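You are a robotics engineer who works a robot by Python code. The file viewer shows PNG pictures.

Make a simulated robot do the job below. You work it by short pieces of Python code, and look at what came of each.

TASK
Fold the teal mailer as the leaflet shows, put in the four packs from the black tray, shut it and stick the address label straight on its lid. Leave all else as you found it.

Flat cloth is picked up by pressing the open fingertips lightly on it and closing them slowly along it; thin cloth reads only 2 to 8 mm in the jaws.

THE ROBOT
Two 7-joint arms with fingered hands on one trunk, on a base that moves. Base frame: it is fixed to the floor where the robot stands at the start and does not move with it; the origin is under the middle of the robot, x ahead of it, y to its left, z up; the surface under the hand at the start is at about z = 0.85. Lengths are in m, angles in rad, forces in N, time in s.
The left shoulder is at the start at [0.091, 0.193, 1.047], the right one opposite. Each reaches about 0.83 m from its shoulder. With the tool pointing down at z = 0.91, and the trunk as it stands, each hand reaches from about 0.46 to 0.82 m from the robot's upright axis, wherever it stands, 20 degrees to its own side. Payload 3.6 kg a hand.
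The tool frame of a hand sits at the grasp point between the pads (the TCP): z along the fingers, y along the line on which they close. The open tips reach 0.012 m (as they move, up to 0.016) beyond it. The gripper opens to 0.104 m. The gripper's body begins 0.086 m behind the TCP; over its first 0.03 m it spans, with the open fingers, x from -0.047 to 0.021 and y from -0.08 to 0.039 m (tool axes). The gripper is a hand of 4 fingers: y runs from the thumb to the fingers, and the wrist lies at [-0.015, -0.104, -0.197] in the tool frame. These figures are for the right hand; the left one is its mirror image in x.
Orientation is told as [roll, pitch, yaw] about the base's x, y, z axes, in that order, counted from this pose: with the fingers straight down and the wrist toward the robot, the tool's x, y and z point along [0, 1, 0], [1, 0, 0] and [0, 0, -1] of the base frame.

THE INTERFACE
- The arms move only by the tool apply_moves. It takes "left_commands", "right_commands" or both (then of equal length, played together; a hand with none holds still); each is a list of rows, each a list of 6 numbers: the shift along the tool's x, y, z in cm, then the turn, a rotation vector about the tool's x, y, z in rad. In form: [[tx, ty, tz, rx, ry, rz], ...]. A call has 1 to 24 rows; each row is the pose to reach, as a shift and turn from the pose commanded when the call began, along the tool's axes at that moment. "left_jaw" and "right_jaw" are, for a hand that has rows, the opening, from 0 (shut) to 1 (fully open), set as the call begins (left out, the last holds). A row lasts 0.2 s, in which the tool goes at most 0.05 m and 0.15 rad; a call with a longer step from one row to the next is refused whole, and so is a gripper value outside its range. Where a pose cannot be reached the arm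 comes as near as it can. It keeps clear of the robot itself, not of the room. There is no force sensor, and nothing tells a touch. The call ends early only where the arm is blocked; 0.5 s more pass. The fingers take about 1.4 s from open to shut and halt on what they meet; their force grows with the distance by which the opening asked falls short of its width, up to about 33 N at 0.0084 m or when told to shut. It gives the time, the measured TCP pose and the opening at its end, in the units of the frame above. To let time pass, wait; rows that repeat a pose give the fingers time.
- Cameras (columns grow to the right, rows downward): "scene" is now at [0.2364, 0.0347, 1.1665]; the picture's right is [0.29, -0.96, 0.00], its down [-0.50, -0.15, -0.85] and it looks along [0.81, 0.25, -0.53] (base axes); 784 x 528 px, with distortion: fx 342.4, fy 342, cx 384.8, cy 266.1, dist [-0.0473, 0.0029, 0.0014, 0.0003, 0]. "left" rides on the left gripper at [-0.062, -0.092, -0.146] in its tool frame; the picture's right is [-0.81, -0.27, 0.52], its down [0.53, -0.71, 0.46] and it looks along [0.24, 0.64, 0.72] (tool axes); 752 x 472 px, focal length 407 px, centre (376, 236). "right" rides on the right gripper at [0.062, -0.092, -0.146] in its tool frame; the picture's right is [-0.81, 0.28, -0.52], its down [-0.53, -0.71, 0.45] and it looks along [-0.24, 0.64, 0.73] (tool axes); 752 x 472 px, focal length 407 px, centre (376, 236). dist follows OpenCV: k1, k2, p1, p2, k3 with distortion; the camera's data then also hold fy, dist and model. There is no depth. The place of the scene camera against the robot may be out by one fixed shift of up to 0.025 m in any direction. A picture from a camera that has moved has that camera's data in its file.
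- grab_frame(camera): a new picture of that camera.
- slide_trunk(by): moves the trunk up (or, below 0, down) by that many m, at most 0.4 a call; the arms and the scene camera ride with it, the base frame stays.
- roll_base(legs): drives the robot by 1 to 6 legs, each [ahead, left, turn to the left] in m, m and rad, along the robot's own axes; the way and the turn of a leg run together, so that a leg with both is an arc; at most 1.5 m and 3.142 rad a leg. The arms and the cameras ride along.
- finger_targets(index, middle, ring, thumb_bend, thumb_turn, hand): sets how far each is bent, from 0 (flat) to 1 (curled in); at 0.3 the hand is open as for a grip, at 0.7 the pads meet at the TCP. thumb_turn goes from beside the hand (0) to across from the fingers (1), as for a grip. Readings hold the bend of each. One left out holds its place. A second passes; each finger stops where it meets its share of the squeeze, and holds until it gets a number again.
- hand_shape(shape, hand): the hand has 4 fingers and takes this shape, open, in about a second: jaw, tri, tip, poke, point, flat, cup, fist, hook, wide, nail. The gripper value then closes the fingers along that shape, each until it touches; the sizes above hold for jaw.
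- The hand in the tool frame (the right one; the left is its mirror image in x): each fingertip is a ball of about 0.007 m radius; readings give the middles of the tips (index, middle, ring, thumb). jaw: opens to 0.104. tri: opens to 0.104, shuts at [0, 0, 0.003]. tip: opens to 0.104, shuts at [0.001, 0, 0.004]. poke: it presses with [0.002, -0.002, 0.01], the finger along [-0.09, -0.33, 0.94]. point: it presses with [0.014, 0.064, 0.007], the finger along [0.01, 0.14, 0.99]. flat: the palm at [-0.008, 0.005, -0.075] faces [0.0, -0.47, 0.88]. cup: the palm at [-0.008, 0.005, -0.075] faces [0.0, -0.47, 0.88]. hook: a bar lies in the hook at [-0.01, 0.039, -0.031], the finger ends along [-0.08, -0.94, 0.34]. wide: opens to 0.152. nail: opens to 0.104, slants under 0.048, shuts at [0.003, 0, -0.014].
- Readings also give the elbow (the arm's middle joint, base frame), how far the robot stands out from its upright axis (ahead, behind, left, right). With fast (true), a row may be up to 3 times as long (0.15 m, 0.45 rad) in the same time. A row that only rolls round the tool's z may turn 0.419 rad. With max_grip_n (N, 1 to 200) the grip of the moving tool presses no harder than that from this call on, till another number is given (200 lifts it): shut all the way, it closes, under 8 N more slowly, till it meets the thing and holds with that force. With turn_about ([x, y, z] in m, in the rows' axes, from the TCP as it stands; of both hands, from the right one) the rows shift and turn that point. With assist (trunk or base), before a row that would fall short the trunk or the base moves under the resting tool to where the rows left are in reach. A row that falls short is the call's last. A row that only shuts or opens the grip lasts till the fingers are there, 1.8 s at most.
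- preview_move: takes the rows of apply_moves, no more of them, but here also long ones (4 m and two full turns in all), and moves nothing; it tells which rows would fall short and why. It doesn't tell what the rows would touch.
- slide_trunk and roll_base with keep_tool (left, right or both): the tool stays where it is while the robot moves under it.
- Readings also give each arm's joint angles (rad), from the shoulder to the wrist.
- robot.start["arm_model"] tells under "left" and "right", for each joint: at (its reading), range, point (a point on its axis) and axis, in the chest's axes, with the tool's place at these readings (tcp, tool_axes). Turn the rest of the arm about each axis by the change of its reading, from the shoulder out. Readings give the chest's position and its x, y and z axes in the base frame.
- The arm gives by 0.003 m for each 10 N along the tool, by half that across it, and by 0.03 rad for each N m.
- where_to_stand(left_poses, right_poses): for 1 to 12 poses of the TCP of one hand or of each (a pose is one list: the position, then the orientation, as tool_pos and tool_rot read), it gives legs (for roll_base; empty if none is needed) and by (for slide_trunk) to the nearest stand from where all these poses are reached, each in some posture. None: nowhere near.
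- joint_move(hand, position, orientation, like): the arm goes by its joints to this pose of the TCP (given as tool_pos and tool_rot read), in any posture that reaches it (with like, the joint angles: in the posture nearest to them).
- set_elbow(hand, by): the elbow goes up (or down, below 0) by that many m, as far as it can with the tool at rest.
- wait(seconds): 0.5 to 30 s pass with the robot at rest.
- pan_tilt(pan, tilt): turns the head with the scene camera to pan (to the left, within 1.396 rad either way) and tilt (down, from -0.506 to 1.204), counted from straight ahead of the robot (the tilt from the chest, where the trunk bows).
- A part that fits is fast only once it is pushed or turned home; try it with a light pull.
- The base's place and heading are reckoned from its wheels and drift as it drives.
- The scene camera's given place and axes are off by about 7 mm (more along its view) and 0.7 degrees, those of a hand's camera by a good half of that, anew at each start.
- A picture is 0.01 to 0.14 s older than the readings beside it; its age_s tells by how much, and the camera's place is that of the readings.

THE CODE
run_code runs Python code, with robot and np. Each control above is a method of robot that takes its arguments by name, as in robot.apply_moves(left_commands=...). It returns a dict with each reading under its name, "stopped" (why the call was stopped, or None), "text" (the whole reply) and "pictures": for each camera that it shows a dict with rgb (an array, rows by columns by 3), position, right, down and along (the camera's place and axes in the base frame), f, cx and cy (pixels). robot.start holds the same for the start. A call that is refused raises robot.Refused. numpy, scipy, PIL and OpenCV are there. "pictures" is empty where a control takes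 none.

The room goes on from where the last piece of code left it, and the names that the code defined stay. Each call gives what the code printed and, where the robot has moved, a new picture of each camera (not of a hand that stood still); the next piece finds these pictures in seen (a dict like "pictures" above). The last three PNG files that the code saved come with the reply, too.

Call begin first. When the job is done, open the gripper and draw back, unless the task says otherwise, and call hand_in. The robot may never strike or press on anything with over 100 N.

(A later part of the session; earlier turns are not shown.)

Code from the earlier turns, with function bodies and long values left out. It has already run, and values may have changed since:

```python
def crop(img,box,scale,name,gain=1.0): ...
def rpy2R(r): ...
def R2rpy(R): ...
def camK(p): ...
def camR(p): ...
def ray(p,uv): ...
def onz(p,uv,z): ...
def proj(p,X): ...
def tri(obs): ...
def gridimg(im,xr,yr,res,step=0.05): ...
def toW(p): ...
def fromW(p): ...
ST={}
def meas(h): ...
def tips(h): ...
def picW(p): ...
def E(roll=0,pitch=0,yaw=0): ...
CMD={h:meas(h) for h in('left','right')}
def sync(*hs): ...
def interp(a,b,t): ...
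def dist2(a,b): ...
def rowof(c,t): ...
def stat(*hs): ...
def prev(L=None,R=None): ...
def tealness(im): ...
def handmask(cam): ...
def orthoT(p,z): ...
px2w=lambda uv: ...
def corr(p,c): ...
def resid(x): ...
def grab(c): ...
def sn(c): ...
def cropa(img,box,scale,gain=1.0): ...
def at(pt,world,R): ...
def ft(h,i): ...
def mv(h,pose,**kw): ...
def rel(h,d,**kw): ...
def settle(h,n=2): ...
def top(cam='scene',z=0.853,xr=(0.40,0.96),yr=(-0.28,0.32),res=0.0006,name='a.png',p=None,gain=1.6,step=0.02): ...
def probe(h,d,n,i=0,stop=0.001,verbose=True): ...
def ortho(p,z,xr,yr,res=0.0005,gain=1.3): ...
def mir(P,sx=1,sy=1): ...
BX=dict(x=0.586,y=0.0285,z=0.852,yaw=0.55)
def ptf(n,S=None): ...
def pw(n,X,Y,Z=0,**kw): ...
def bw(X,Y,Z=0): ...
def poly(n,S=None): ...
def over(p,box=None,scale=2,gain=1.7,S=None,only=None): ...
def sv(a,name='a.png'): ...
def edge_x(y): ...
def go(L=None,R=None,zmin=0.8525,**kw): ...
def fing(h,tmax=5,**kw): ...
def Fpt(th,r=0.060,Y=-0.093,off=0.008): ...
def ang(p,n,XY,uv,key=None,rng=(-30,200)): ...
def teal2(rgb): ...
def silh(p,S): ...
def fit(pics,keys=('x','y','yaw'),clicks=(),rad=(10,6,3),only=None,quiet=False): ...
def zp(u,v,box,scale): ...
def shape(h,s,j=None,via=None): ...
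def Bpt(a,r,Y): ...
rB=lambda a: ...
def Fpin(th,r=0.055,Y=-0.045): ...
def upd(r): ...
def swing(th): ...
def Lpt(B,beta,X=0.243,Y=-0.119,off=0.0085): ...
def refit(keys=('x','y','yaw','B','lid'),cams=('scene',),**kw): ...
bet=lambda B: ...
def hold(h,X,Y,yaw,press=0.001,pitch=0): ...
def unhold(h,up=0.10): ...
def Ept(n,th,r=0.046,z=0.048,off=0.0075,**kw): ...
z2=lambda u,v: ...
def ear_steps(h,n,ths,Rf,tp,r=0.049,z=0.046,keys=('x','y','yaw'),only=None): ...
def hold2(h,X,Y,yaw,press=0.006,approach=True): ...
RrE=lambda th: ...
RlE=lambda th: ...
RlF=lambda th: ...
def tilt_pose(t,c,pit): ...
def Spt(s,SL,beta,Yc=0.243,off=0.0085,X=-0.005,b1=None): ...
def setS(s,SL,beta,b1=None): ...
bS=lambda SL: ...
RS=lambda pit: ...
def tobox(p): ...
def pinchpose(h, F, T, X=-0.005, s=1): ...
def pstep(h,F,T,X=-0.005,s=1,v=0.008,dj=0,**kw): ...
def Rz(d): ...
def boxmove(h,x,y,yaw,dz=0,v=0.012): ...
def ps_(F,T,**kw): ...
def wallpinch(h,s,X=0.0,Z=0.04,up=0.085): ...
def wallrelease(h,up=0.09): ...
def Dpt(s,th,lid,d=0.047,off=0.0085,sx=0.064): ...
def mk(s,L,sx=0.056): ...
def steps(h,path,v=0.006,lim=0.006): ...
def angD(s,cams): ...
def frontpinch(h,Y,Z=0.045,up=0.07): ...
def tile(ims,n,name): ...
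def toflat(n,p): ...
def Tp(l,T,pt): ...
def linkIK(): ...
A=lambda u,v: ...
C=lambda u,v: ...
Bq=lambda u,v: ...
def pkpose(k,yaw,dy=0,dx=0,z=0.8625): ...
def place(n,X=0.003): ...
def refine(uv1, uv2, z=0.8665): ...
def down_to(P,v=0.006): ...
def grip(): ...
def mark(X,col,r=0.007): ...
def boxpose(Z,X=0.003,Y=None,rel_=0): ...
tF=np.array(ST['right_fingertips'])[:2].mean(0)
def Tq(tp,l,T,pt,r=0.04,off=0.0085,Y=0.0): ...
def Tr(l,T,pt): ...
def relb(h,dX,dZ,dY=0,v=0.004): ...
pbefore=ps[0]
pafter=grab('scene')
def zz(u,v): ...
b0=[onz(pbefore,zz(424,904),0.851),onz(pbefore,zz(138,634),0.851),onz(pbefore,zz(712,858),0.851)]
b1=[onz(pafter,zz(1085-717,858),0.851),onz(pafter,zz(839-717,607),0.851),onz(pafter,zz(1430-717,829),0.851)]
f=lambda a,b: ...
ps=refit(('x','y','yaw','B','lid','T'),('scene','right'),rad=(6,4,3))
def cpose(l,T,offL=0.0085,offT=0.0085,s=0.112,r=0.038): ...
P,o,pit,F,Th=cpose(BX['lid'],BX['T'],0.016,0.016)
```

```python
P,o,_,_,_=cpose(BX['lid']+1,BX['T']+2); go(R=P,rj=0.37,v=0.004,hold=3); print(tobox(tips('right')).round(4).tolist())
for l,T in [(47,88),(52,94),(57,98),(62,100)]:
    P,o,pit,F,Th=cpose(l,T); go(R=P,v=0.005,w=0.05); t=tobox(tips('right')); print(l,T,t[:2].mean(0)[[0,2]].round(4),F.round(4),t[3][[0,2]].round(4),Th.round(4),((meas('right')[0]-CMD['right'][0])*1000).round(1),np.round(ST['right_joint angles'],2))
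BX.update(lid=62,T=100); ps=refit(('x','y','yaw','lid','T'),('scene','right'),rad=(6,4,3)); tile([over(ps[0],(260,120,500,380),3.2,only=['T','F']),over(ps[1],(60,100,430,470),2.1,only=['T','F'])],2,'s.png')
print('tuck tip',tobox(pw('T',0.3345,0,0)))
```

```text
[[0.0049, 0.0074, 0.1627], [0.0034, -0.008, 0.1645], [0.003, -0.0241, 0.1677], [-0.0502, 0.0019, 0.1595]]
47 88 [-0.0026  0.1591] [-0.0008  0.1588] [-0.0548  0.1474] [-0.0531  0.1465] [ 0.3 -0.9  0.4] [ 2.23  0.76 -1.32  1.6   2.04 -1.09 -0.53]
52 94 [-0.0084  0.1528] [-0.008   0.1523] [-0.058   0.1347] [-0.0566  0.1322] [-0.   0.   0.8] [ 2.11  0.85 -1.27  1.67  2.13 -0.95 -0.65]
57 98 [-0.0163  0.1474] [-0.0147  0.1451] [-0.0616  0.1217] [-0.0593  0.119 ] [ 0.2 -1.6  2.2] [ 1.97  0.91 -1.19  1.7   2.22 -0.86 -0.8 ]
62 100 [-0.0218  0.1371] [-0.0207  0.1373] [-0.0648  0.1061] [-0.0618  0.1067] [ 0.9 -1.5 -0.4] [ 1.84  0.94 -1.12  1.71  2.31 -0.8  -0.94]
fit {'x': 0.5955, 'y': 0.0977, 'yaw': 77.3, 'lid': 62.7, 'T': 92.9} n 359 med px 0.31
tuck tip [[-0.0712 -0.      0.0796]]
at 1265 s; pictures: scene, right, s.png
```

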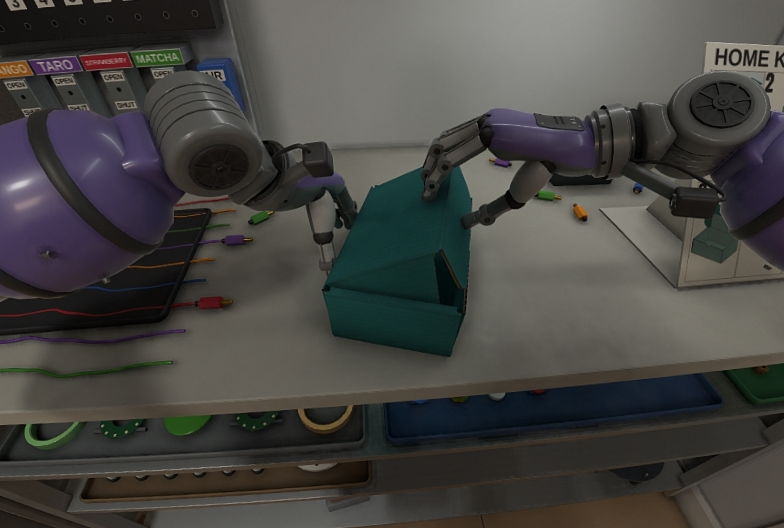

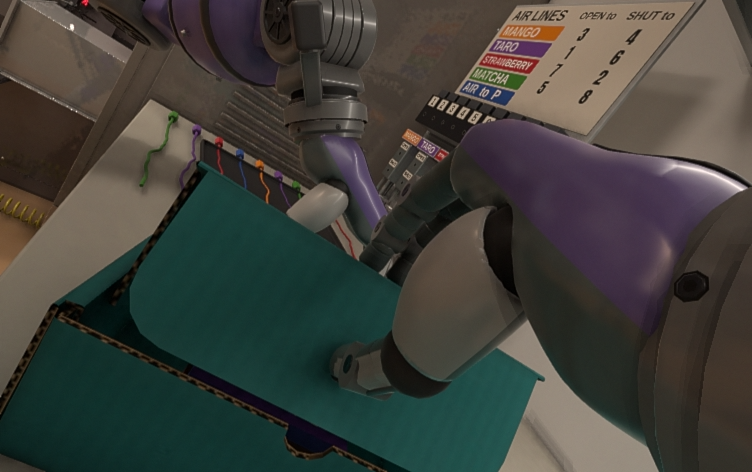

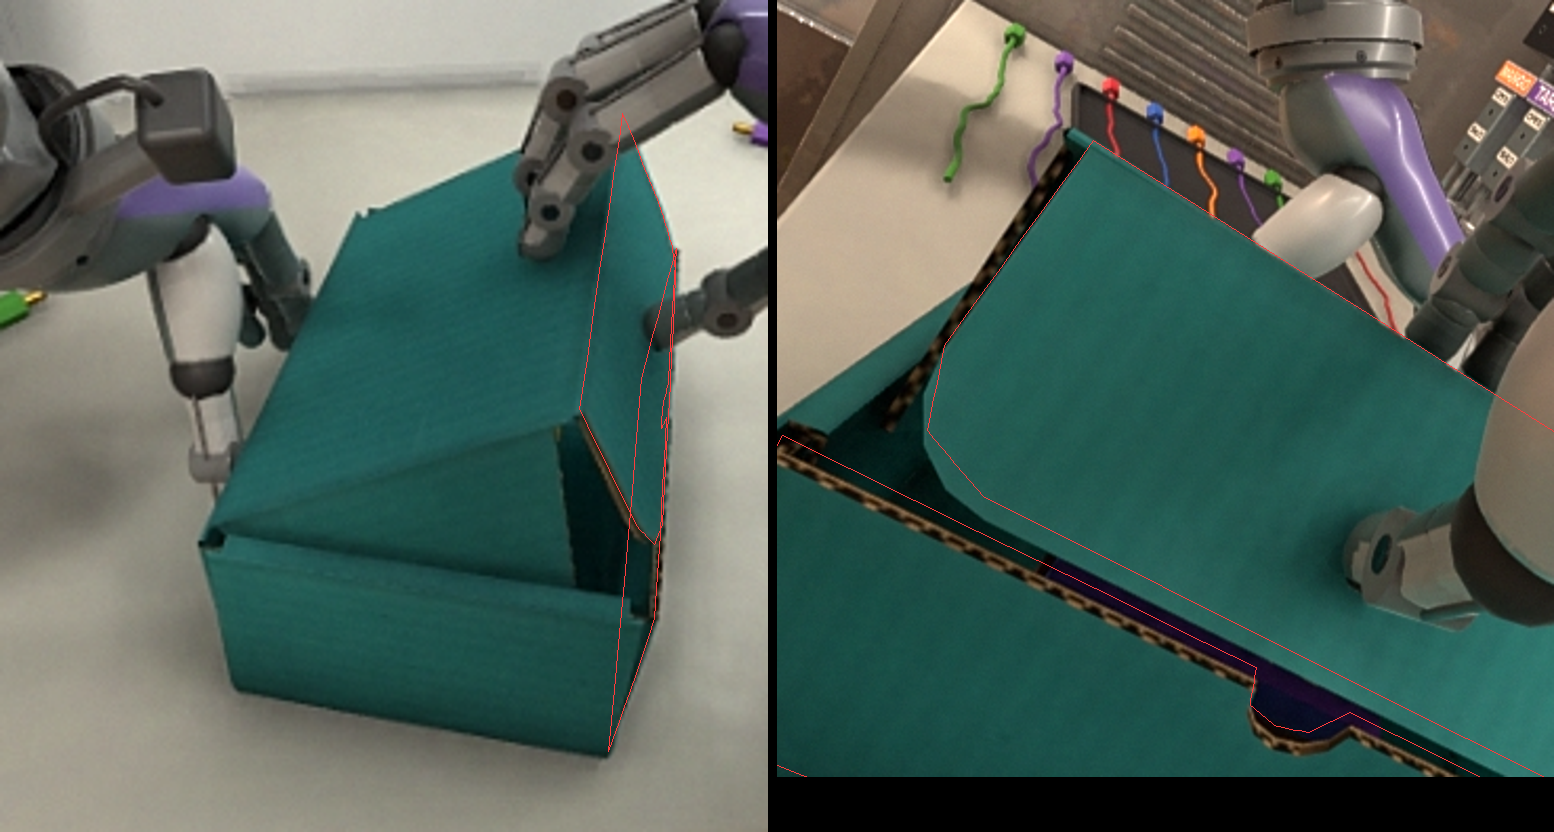

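```python
relb('right',0.005,-0.002); print(tobox(tips('right'))[3].round(4))
BX.update(T=99); ps=refit(('x','y','yaw','lid','T'),('scene','right'),rad=(6,4,3)); tile([cropa(ps[0]['rgb'],(400,200,500,340),6,1.9),cropa(ps[1]['rgb'],(30,200,400,470),2.8,1.7)],2,'s.png')
print('tuck tip',tobox(pw('T',0.3345,0,0)))
```

```text
[-0.0153 -0.0013  0.1359] lag [0.2 0.6 0.4]
[-0.0587  0.0016  0.1039]
fit {'x': 0.5954, 'y': 0.0996, 'yaw': 77.5, 'lid': 62.2, 'T': 96.0} n 353 med px 0.56
tuck tip [[-0.068   0.      0.0794]]
at 1265 s; pictures: scene, right
```

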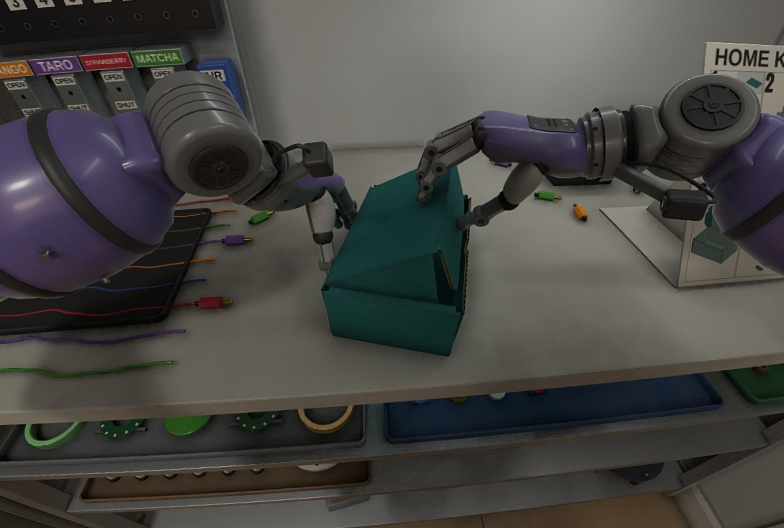

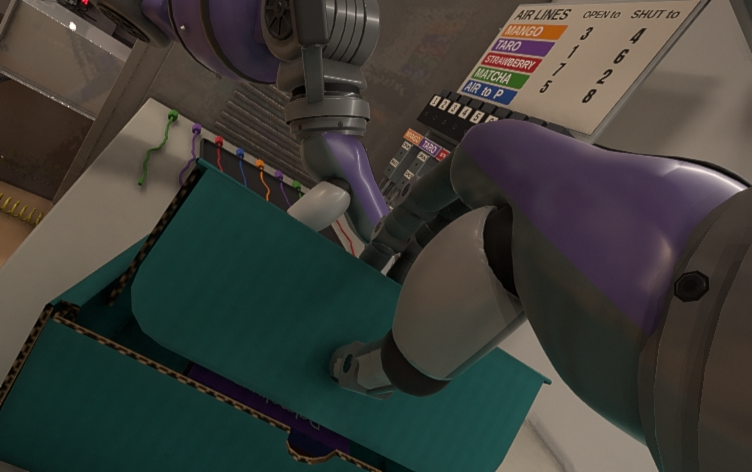

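```python
tile([cropa(ps[0]['rgb'],(410,160,490,330),6,1.9),over(ps[0],(410,160,490,330),6,only=['T','F'])],2,'s.png')
```

```text
at 1265 s; pictures: s.png
```

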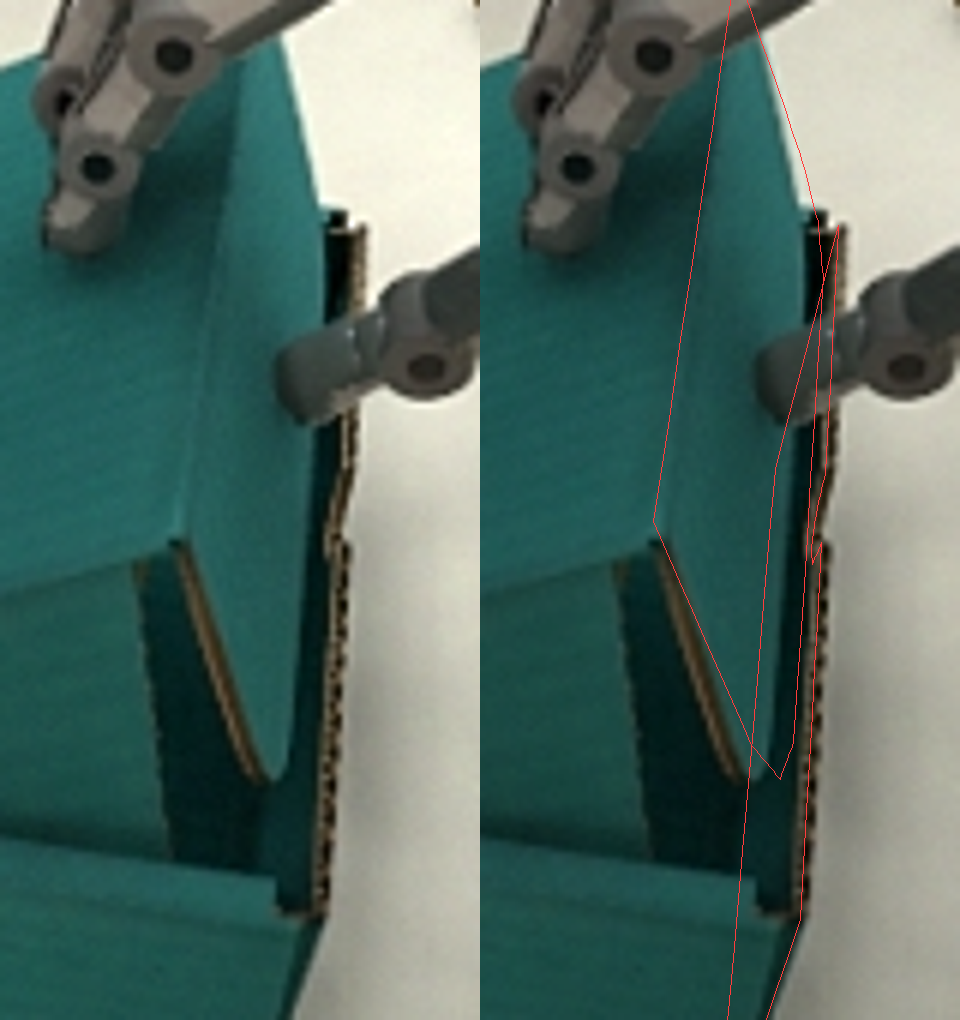

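```python
base=cpose(62,100)[0][0]; off=CMD['right'][0]-base; print(off)
for l,T in [(66,100),(70,99.5)]:
    P,o,pit,F,Th=cpose(l,T); go(R=(P[0]+off,P[1]),v=0.004,w=0.04); t=tobox(tips('right')); print(l,T,t[:2].mean(0)[[0,2]].round(4),t[3][[0,2]].round(4),((meas('right')[0]-CMD['right'][0])*1000).round(1),np.round(ST['right_joint angles'],2))
p1=grab('scene')
# open the jaw in two steps, keeping the fingertips where they are
for o in (0.47,0.57):
    d=-0.052*0.1; go(R=(CMD['right'][0]+CMD['right'][1]@[0,d,0],None),rj=o,v=0.006,hold=1); t=tobox(tips('right')); print(o,t[:2].mean(0)[[0,2]].round(4),t[3][[0,2]].round(4))
p2=grab('scene'); tile([cropa(p1['rgb'],(310,150,510,370),4,1.9),cropa(p2['rgb'],(310,150,510,370),4,1.9)],2,'s.png')
```

```text
[ 0.002   0.0025 -0.002 ]
66 100 [-0.0238  0.1304] [-0.0648  0.0954] [-0.3 -1.7  1.4] [ 1.74  0.93 -1.06  1.7   2.38 -0.78 -1.05]
70 99.5 [-0.0268  0.1217] [-0.065   0.0853] [-0.7 -0.8 -0.4] [ 1.65  0.93 -1.    1.7   2.44 -0.77 -1.14]
0.47 [-0.0256  0.1218] [-0.0725  0.0783]
0.57 [-0.0253  0.1237] [-0.0784  0.0728]
at 1269 s; pictures: scene, right, s.png
```

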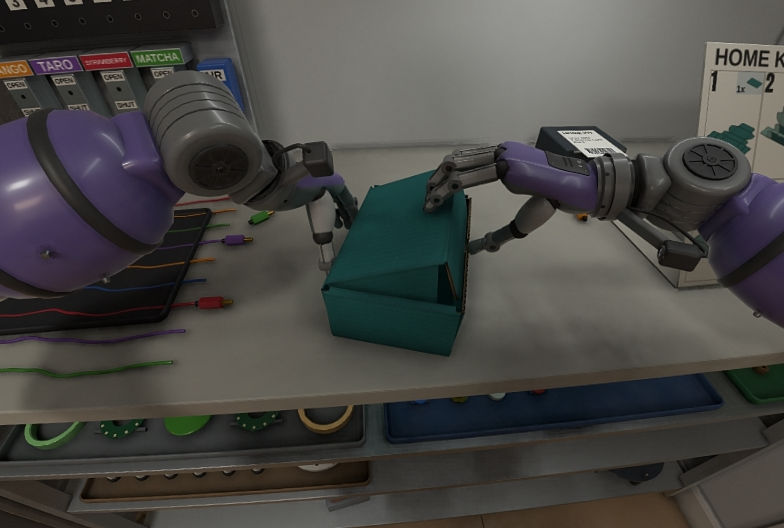

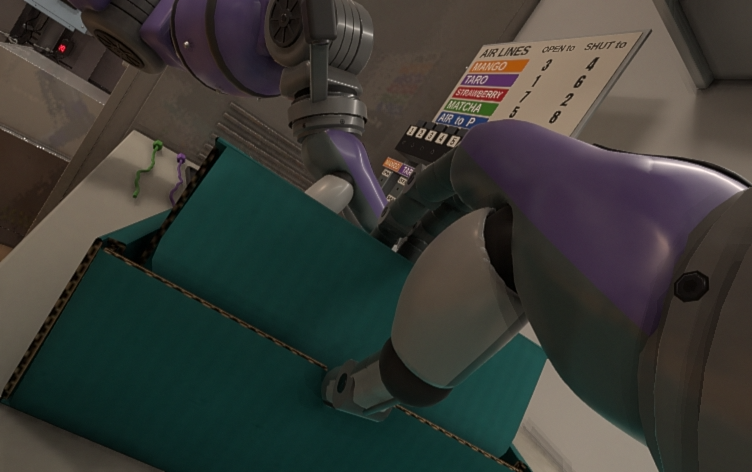

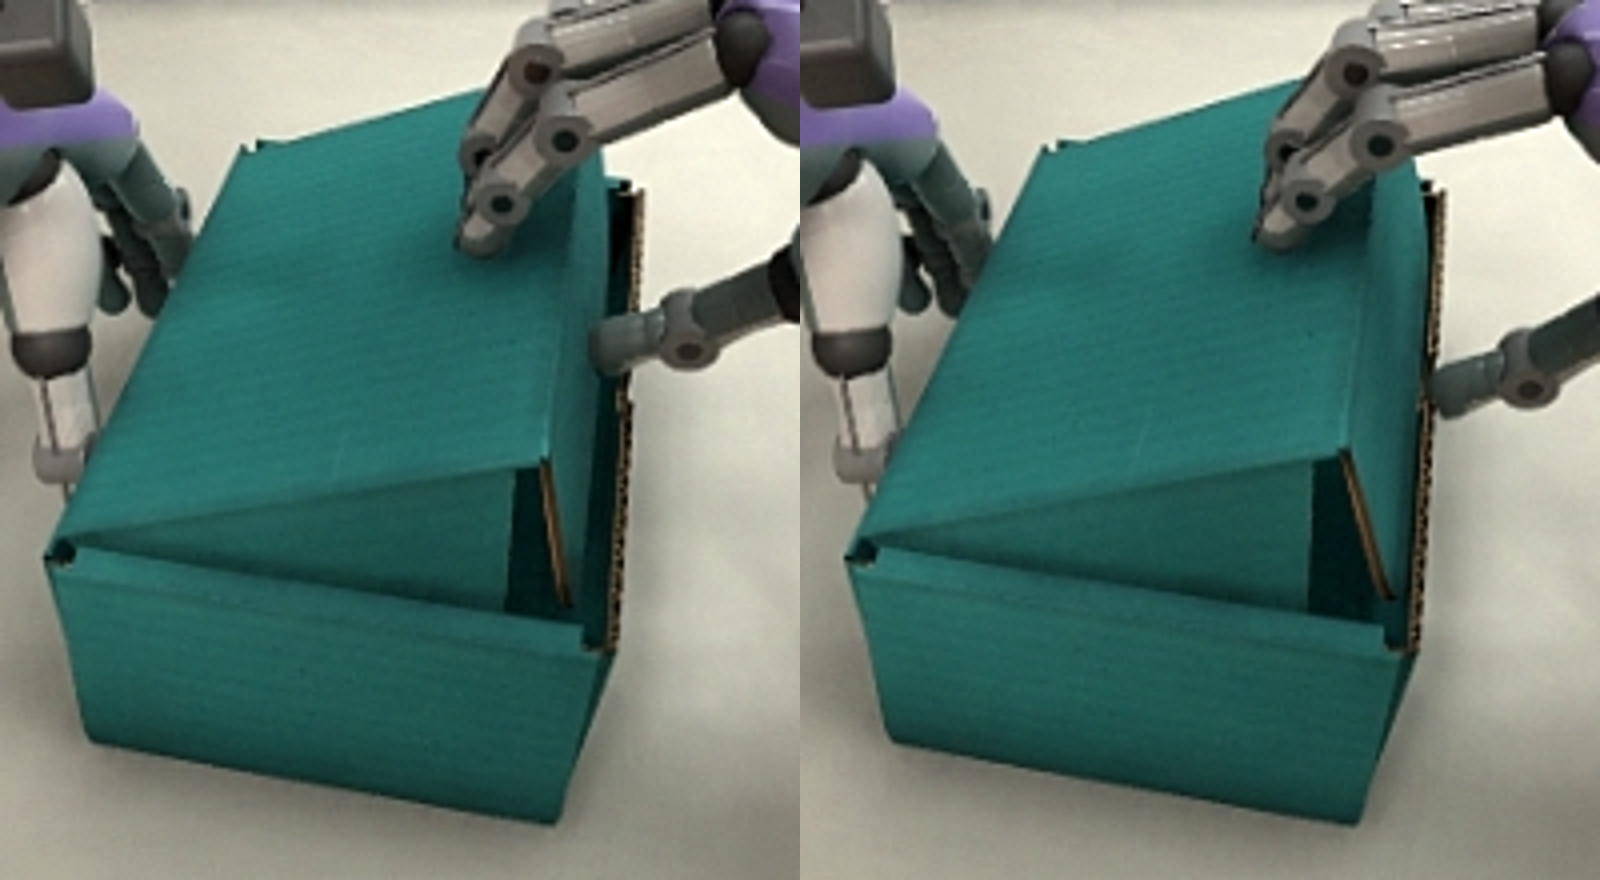

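```python
tF=np.array(ST['right_fingertips'])[:2].mean(0); fw_=CMD['right'][0]+CMD['right'][1]@tF
mv('right',at(tF,fw_,E(0,-22,BX['yaw'])),v=0.006,w=0.05); print(tobox(tips('right')).round(4).tolist())
for l in (75,80,85,89,92,94):
    mv('right',at(tF,pw('lid',0.1394+0.11,0,-0.0085,lid=l),E(0,-22,BX['yaw'])),v=0.004); t=tobox(tips('right')); e=(meas('right')[0]-CMD['right'][0])*1000
    print(l,t[:2].mean(0)[[0,2]].round(4),t[3][[0,2]].round(4),e.round(1))
    if e[2]>6: break
p1=grab('scene'); sv(cropa(p1['rgb'],(310,150,510,370),4,1.9),'s.png')
```

```text
[[-0.0255, 0.0065, 0.1234], [-0.0261, -0.0096, 0.1236], [-0.0268, -0.0271, 0.1275], [-0.0951, 0.0008, 0.0965]]
75 [-0.0306  0.116 ] [-0.1006  0.0879] [-1.6  0.6  0.9]
80 [-0.0334  0.1048] [-0.1031  0.0782] [0.2 1.1 0.3]
85 [-0.0377  0.0957] [-0.1069  0.0692] [-0.  -0.2  0.4]
89 [-0.0382  0.0882] [-0.1082  0.0615] [-1.7  0.2  0.3]
92 [-0.0399  0.0839] [-0.1103  0.0576] [-1.  -1.4  2.3]
94 [-0.0392  0.0803] [-0.1094  0.0533] [ 0.5 -0.5  1.8]
at 1276 s; pictures: scene, right, s.png
```

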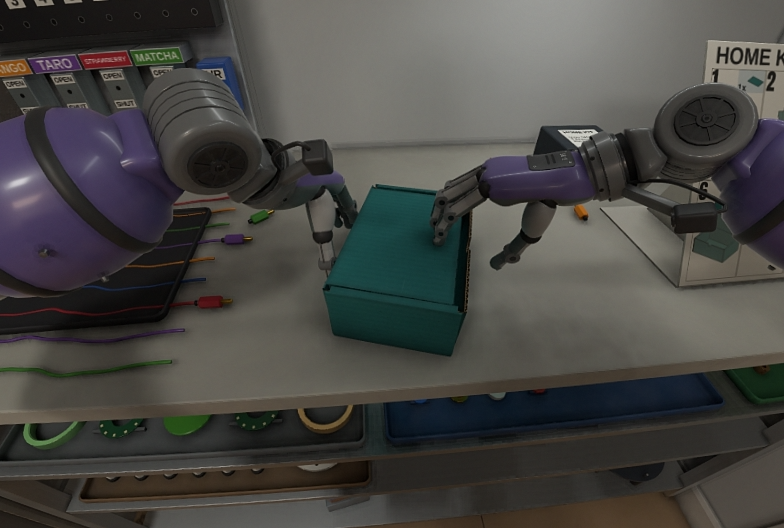

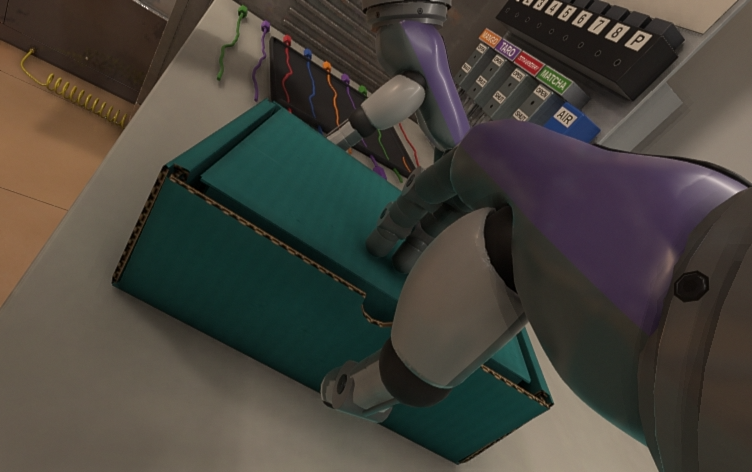

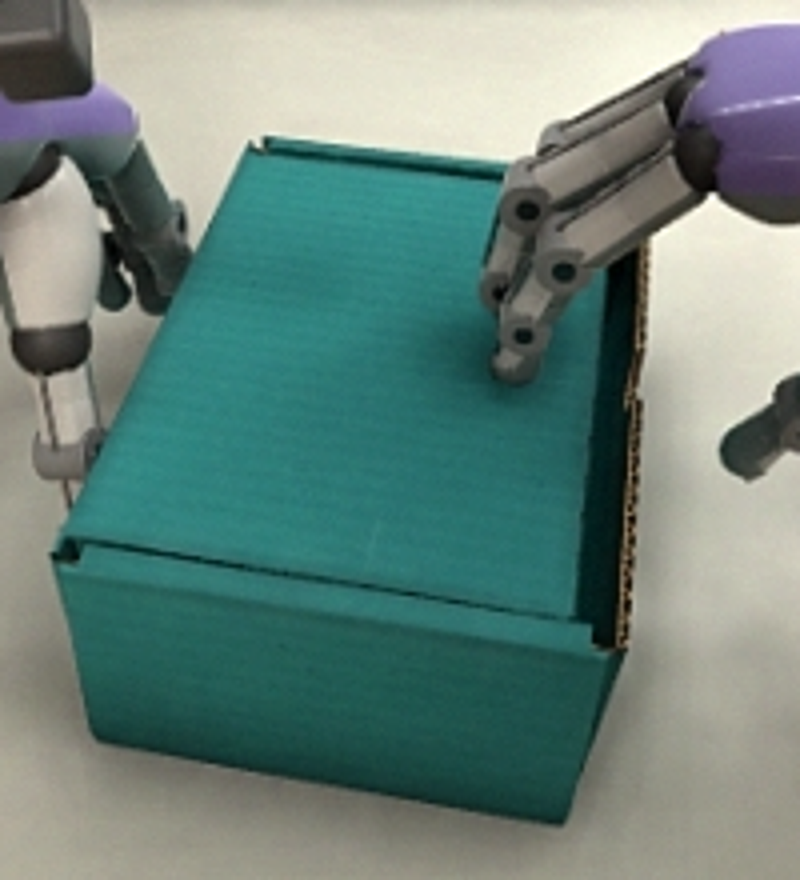

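```python
for i in range(2): relb('right',0,-0.002)
for i in range(3): relb('right',0,0.004)
relb('right',-0.01,0.03,v=0.01); upd(robot.wait(seconds=1.5))
BX.update(lid=92,T=86); ps=refit(('x','y','yaw','B','lid','F'),('scene','right'),rad=(6,4,3))
tile([cropa(ps[0]['rgb'],(310,150,510,370),4,1.9),over(ps[0],(310,150,510,370),4,only=['lid','F','B'])],2,'s.png')
```

```text
[-0.0377 -0.0003  0.0789] lag [0.3 1.1 2.4]
[-0.0394 -0.0002  0.0772] lag [-0.2  0.1  2.4]
[-0.0389  0.0004  0.0777] lag [-0.3  0.5 -0.4]
[-0.0388  0.0002  0.0827] lag [-0.1  0.6  0.6]
[-0.0386  0.0011  0.0854] lag [-1.   1.  -0.7]
[-0.0492  0.0015  0.1173] lag [-1.5  0.5  1.2]
fit {'x': 0.5948, 'y': 0.0966, 'yaw': 77.2, 'B': 85.8, 'lid': 89.5, 'F': 89.3} n 466 med px 0.44
at 1282 s; pictures: scene, right, s.png
```

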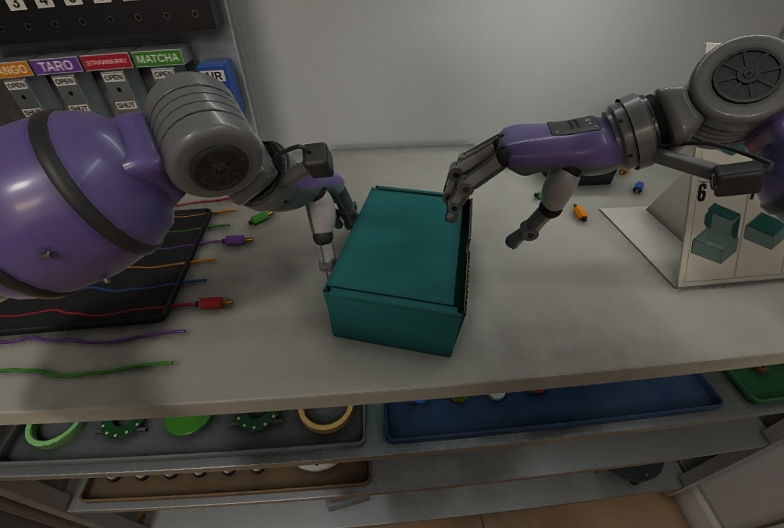

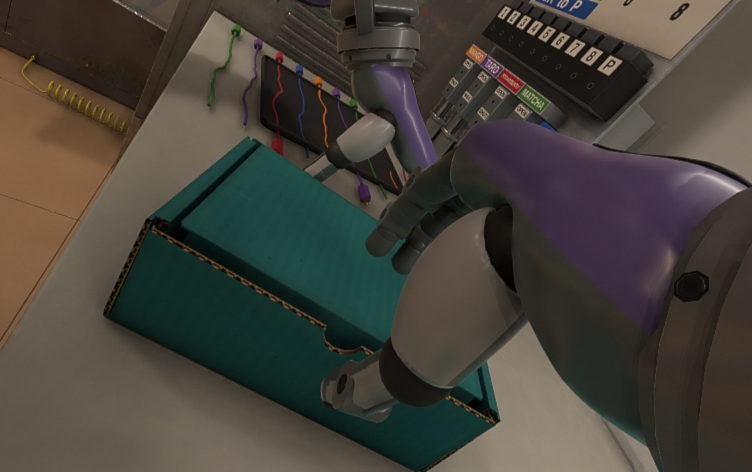

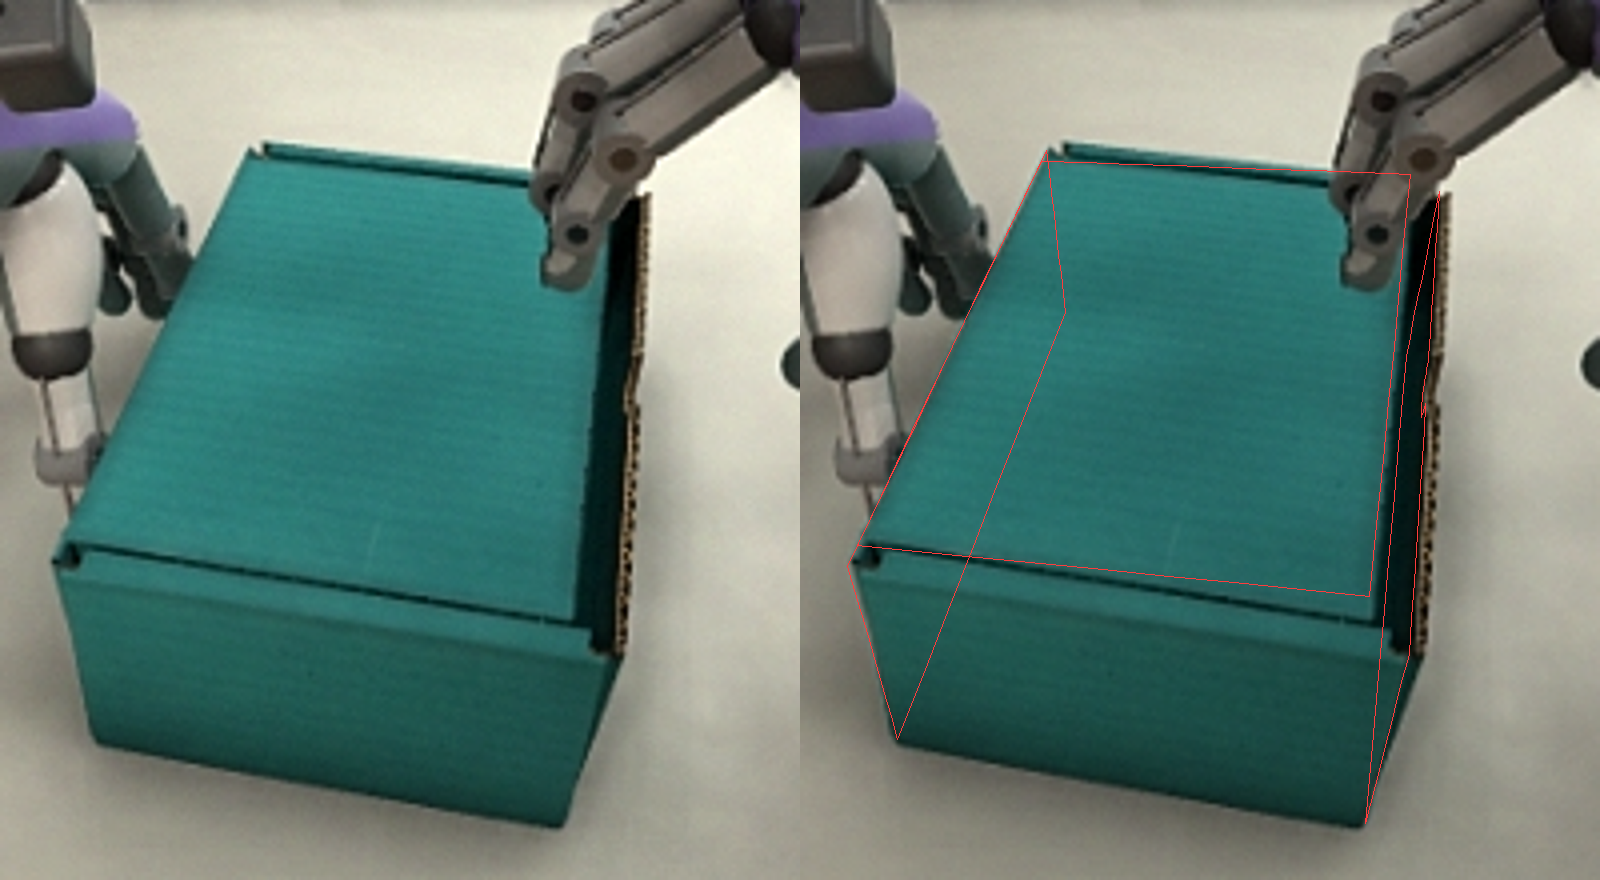

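```python
BX.update(B=86,lid=95,F=85.5,T=85)
rel('left',Rz(BX['yaw'])@[0.004,0,0.0],v=0.004); rel('left',[0,0,0.016],v=0.006); print(tobox(tips('left')).round(4).tolist())
tT=np.array(ST['right_fingertips'])[3]; R_=E(0,-35,BX['yaw'])
mv('right',at(tT,bw(-0.10,0,0.085),R_),v=0.012); mv('right',at(tT,bw(-0.09,0,0.052),R_),v=0.01); settle('right')
for i in range(9):
    rel('right',Rz(BX['yaw'])@[0.003,0,0],v=0.003); e=Rz(-BX['yaw'])@(meas('right')[0]-CMD['right'][0])*1000; el=Rz(-BX['yaw'])@(meas('left')[0]-CMD['left'][0])*1000
    a=tobox(tips('right'))[3]; b=tobox(tips('left'))[[0,3]].mean(0); print(a.round(4),b.round(4),'span',round(b[0]-a[0],4),e.round(1),el.round(1))
    if b[0]-a[0]<0.1495 or e[0]<-4.5: break
p1=grab('scene')
rel('right',Rz(BX['yaw'])@[-0.008,0,0],v=0.003); rel('right',Rz(BX['yaw'])@[-0.025,0,0.01],v=0.01); upd(robot.wait(seconds=0.5))
p2=grab('scene'); tile([cropa(p1['rgb'],(300,150,500,370),4,1.9),cropa(p2['rgb'],(300,150,500,370),4,1.9)],2,'s.png')
```

```text
[[0.0833, -0.0549, 0.0557], [0.1001, -0.0589, 0.0512], [0.1164, -0.0596, 0.0506], [0.0856, 0.0596, 0.0562]]
[-0.0859 -0.0008  0.052 ] [0.0843 0.0024 0.0562] span 0.1702 [ 1.1 -0.8  0. ] [-1.  -0.   0.6]
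[-0.0831 -0.0001  0.0524] [0.0842 0.0023 0.0561] span 0.1673 [ 0.9 -0.1  0.4] [-1.  -0.1  0.5]
[-0.0808  0.0001  0.0516] [0.0844 0.0023 0.0561] span 0.1651 [ 0.2  0.2 -0.4] [-0.9 -0.1  0.5]
[-0.0772  0.0008  0.0513] [0.0843 0.0022 0.0561] span 0.1614 [ 0.8  0.8 -0.7] [-1.  -0.2  0.5]
[-0.0734 -0.0001  0.0515] [0.0842 0.0023 0.0561] span 0.1576 [ 1.6 -0.1 -0.5] [-1.  -0.1  0.5]
[-0.071   0.0008  0.0511] [0.0861 0.0017 0.0562] span 0.1571 [ 1.   0.8 -0.9] [-0.7 -0.1  0.6]
[-0.0709 -0.0002  0.0516] [ 0.0859 -0.0008  0.0582] span 0.1568 [-1.1 -0.4  0.4] [-0.4 -0.3  0.6]
[-0.068   0.0003  0.051 ] [ 0.0849 -0.0011  0.0574] span 0.1529 [-1.1  0.  -0.4] [-0.9 -0.4  0.6]
[-0.0647 -0.0013  0.0515] [ 0.0849 -0.0021  0.0575] span 0.1496 [-1.   0.1 -0.1] [-0.8 -0.2  0.6]
at 1295 s; pictures: scene, right, left, s.png
```

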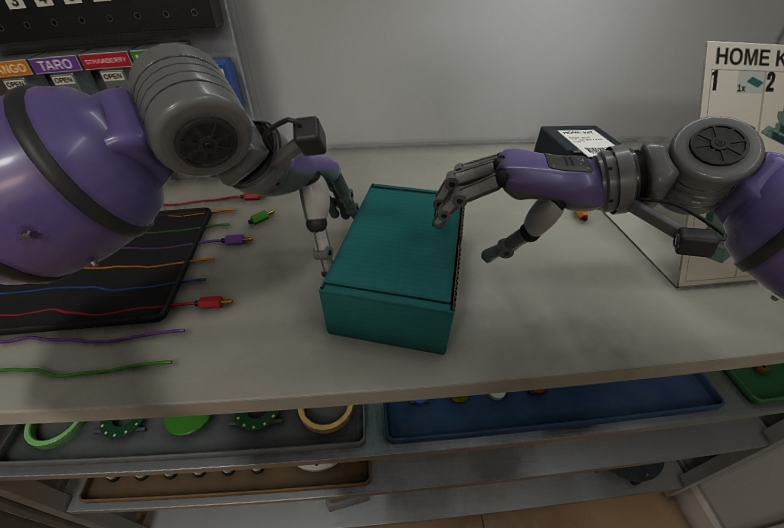

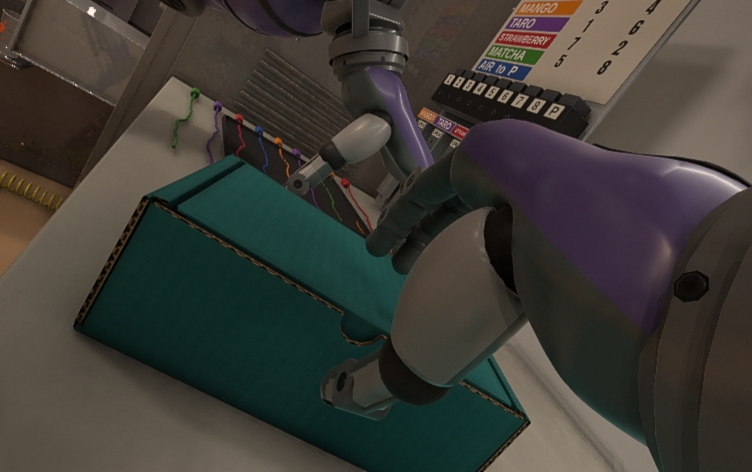

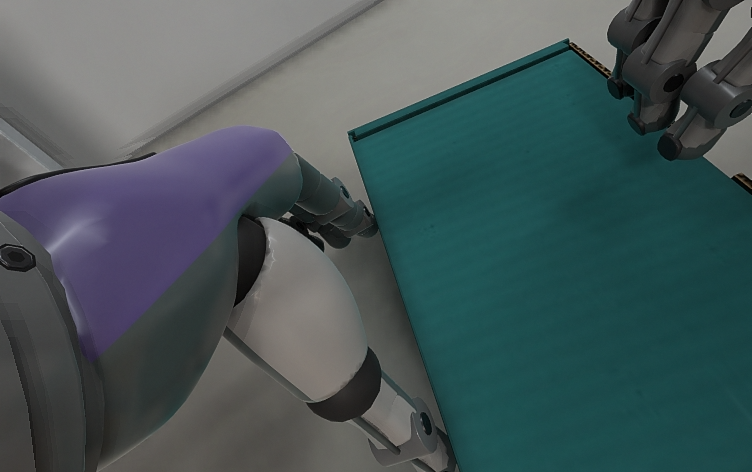

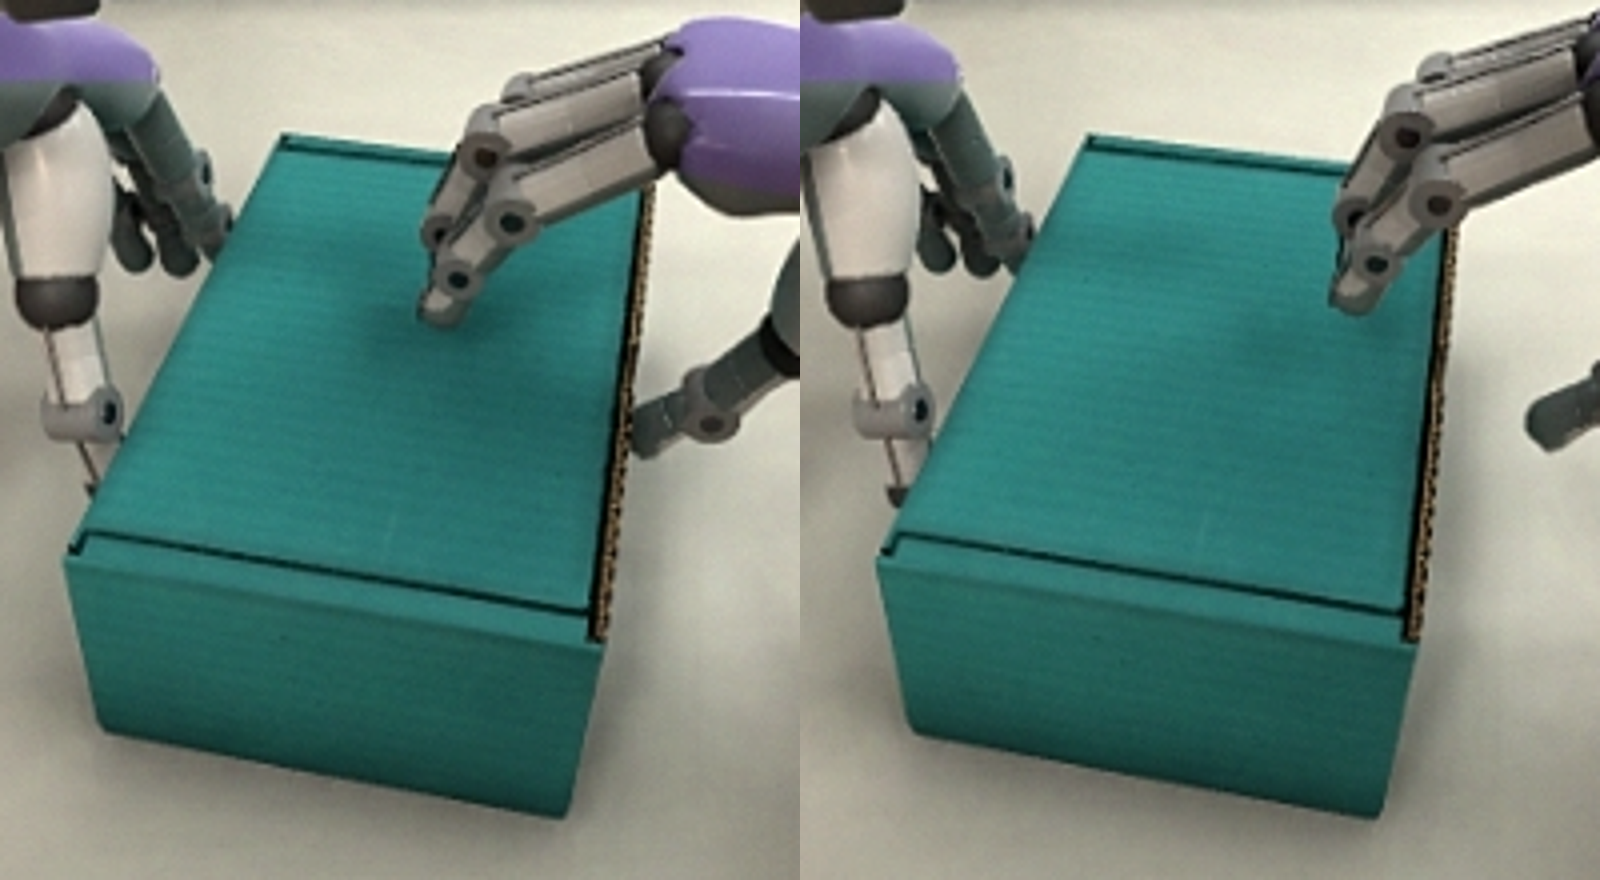

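```python
rel('left',Rz(BX['yaw'])@[0.025,0,0.0],v=0.01); mv('left',(np.array([0.55,0.30,1.0]),E(0,0,-15)))
mv('right',(np.array([0.54,0.02,1.0]),E(0,-10,50))); mv('right',(np.array([0.50,0.10,1.0]),E(0,0,20)))
BX.update(B=90,lid=91,F=89.5,T=89); ps=refit(('x','y','yaw'),('scene','left'),rad=(10,6,3))
print(toW(ST['right_elbow']))
upd(robot.pan_tilt(pan=-0.75,tilt=0.45)); p1=grab('scene')
```

```text
fit {'x': 0.5975, 'y': 0.1023, 'yaw': 76.9} n 395 med px 0.55
[ 0.3724 -0.2338  1.1718]
at 1307 s; pictures: scene, right, left
```

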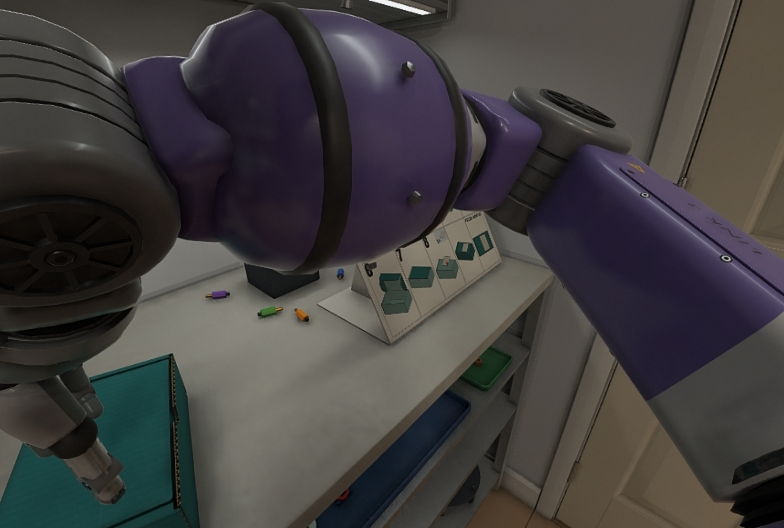

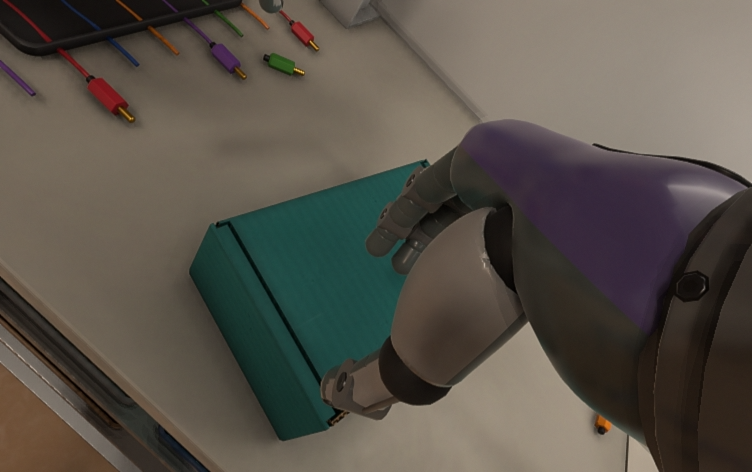

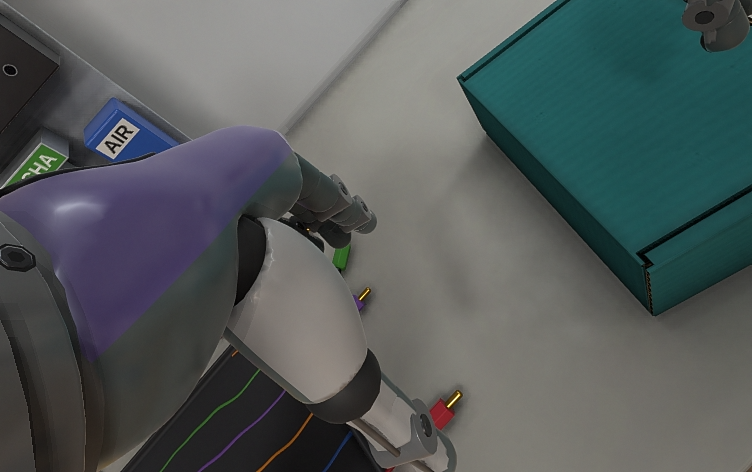

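```python
LF=dict(a=np.array([0.5763,-0.2674,0.85]),dirn=np.array([np.cos(np.radians(-85.3)),np.sin(np.radians(-85.3)),0]),up=np.array([0.153,0.013,0.26]))
def leafpts():
    return np.array([LF['a']+LF['dirn']*s+LF['up']*t for s in np.arange(0,0.5,0.02) for t in np.linspace(0,1,16)])
def segd(P,a,b):
    t=np.clip((P-a)@(b-a)/((b-a)@(b-a)),0,1); return np.linalg.norm(P-a-t[:,None]*(b-a),axis=1).min()
def clear(h,pose=None,P=None):
    P=leafpts() if P is None else P; p,R=pose or meas(h); sx=1 if h=='right' else -1
    wr=p+R@[-0.015*sx,-0.104,-0.197]; el=toW(ST[h+'_elbow']); pal=p+R@[-0.012*sx,-0.01,-0.07]; cam=p+R@[0.062*sx,-0.092,-0.146]
    return dict(fore=round(segd(P,el,wr)-0.078,3),hand=round(segd(P,wr,pal)-0.055,3),fing=round(segd(P,pal,p+R@[-0.01*sx,0,0])-0.04,3),cam=round(np.linalg.norm(P-cam,axis=1).min()-0.03,3))
def safe(h,pose,step=0.04,lim=0.025,v=0.02,w=0.1):
    a=CMD[h]; d,an=dist2(a,pose); n=max(1,int(np.ceil(max(d/step,an/0.25))))
    for i in range(n):
        q=interp(a,pose,(i+1)/n); c=clear(h,q); c0=clear(h)
        if min(c.values())<lim and min(c.values())<min(c0.values()): print('too near',c); return False
        mv(h,q,v=v,w=w); e=np.linalg.norm(meas(h)[0]-CMD[h][0])
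        if e>0.008: print('short',e,np.round(ST[h+'_joint angles'],2)); sync(h); return False
    print(h,clear(h),'elbow',toW(ST[h+'_elbow']).round(3),np.round(ST[h+'_joint angles'],2)); return True
mv('left',(np.array([0.50,0.36,1.0]),E(0,0,-10)))
safe('right',(np.array([0.62,-0.04,1.02]),E(0,-5,-15))); r1=grab('right'); sv(r1['rgb'],'a.png')
safe('right',(np.array([0.71,-0.11,0.99]),E(0,-5,-40))); r2=grab('right')
upd(robot.pan_tilt(pan=-0.4,tilt=0.5))
```

```text
right {'fore': np.float64(0.242), 'hand': np.float64(0.175), 'fing': np.float64(0.175), 'cam': np.float64(0.326)} elbow [ 0.348 -0.268  1.164] [ 2.56  0.77 -1.63  1.87  1.19 -1.53  1.34]
right {'fore': np.float64(0.17), 'hand': np.float64(0.094), 'fing': np.float64(0.107), 'cam': np.float64(0.237)} elbow [ 0.384 -0.225  1.149] [ 2.47  0.61 -1.71  1.39  1.08 -1.56  1.44]
at 1319 s; pictures: scene, right, left, a.png
```

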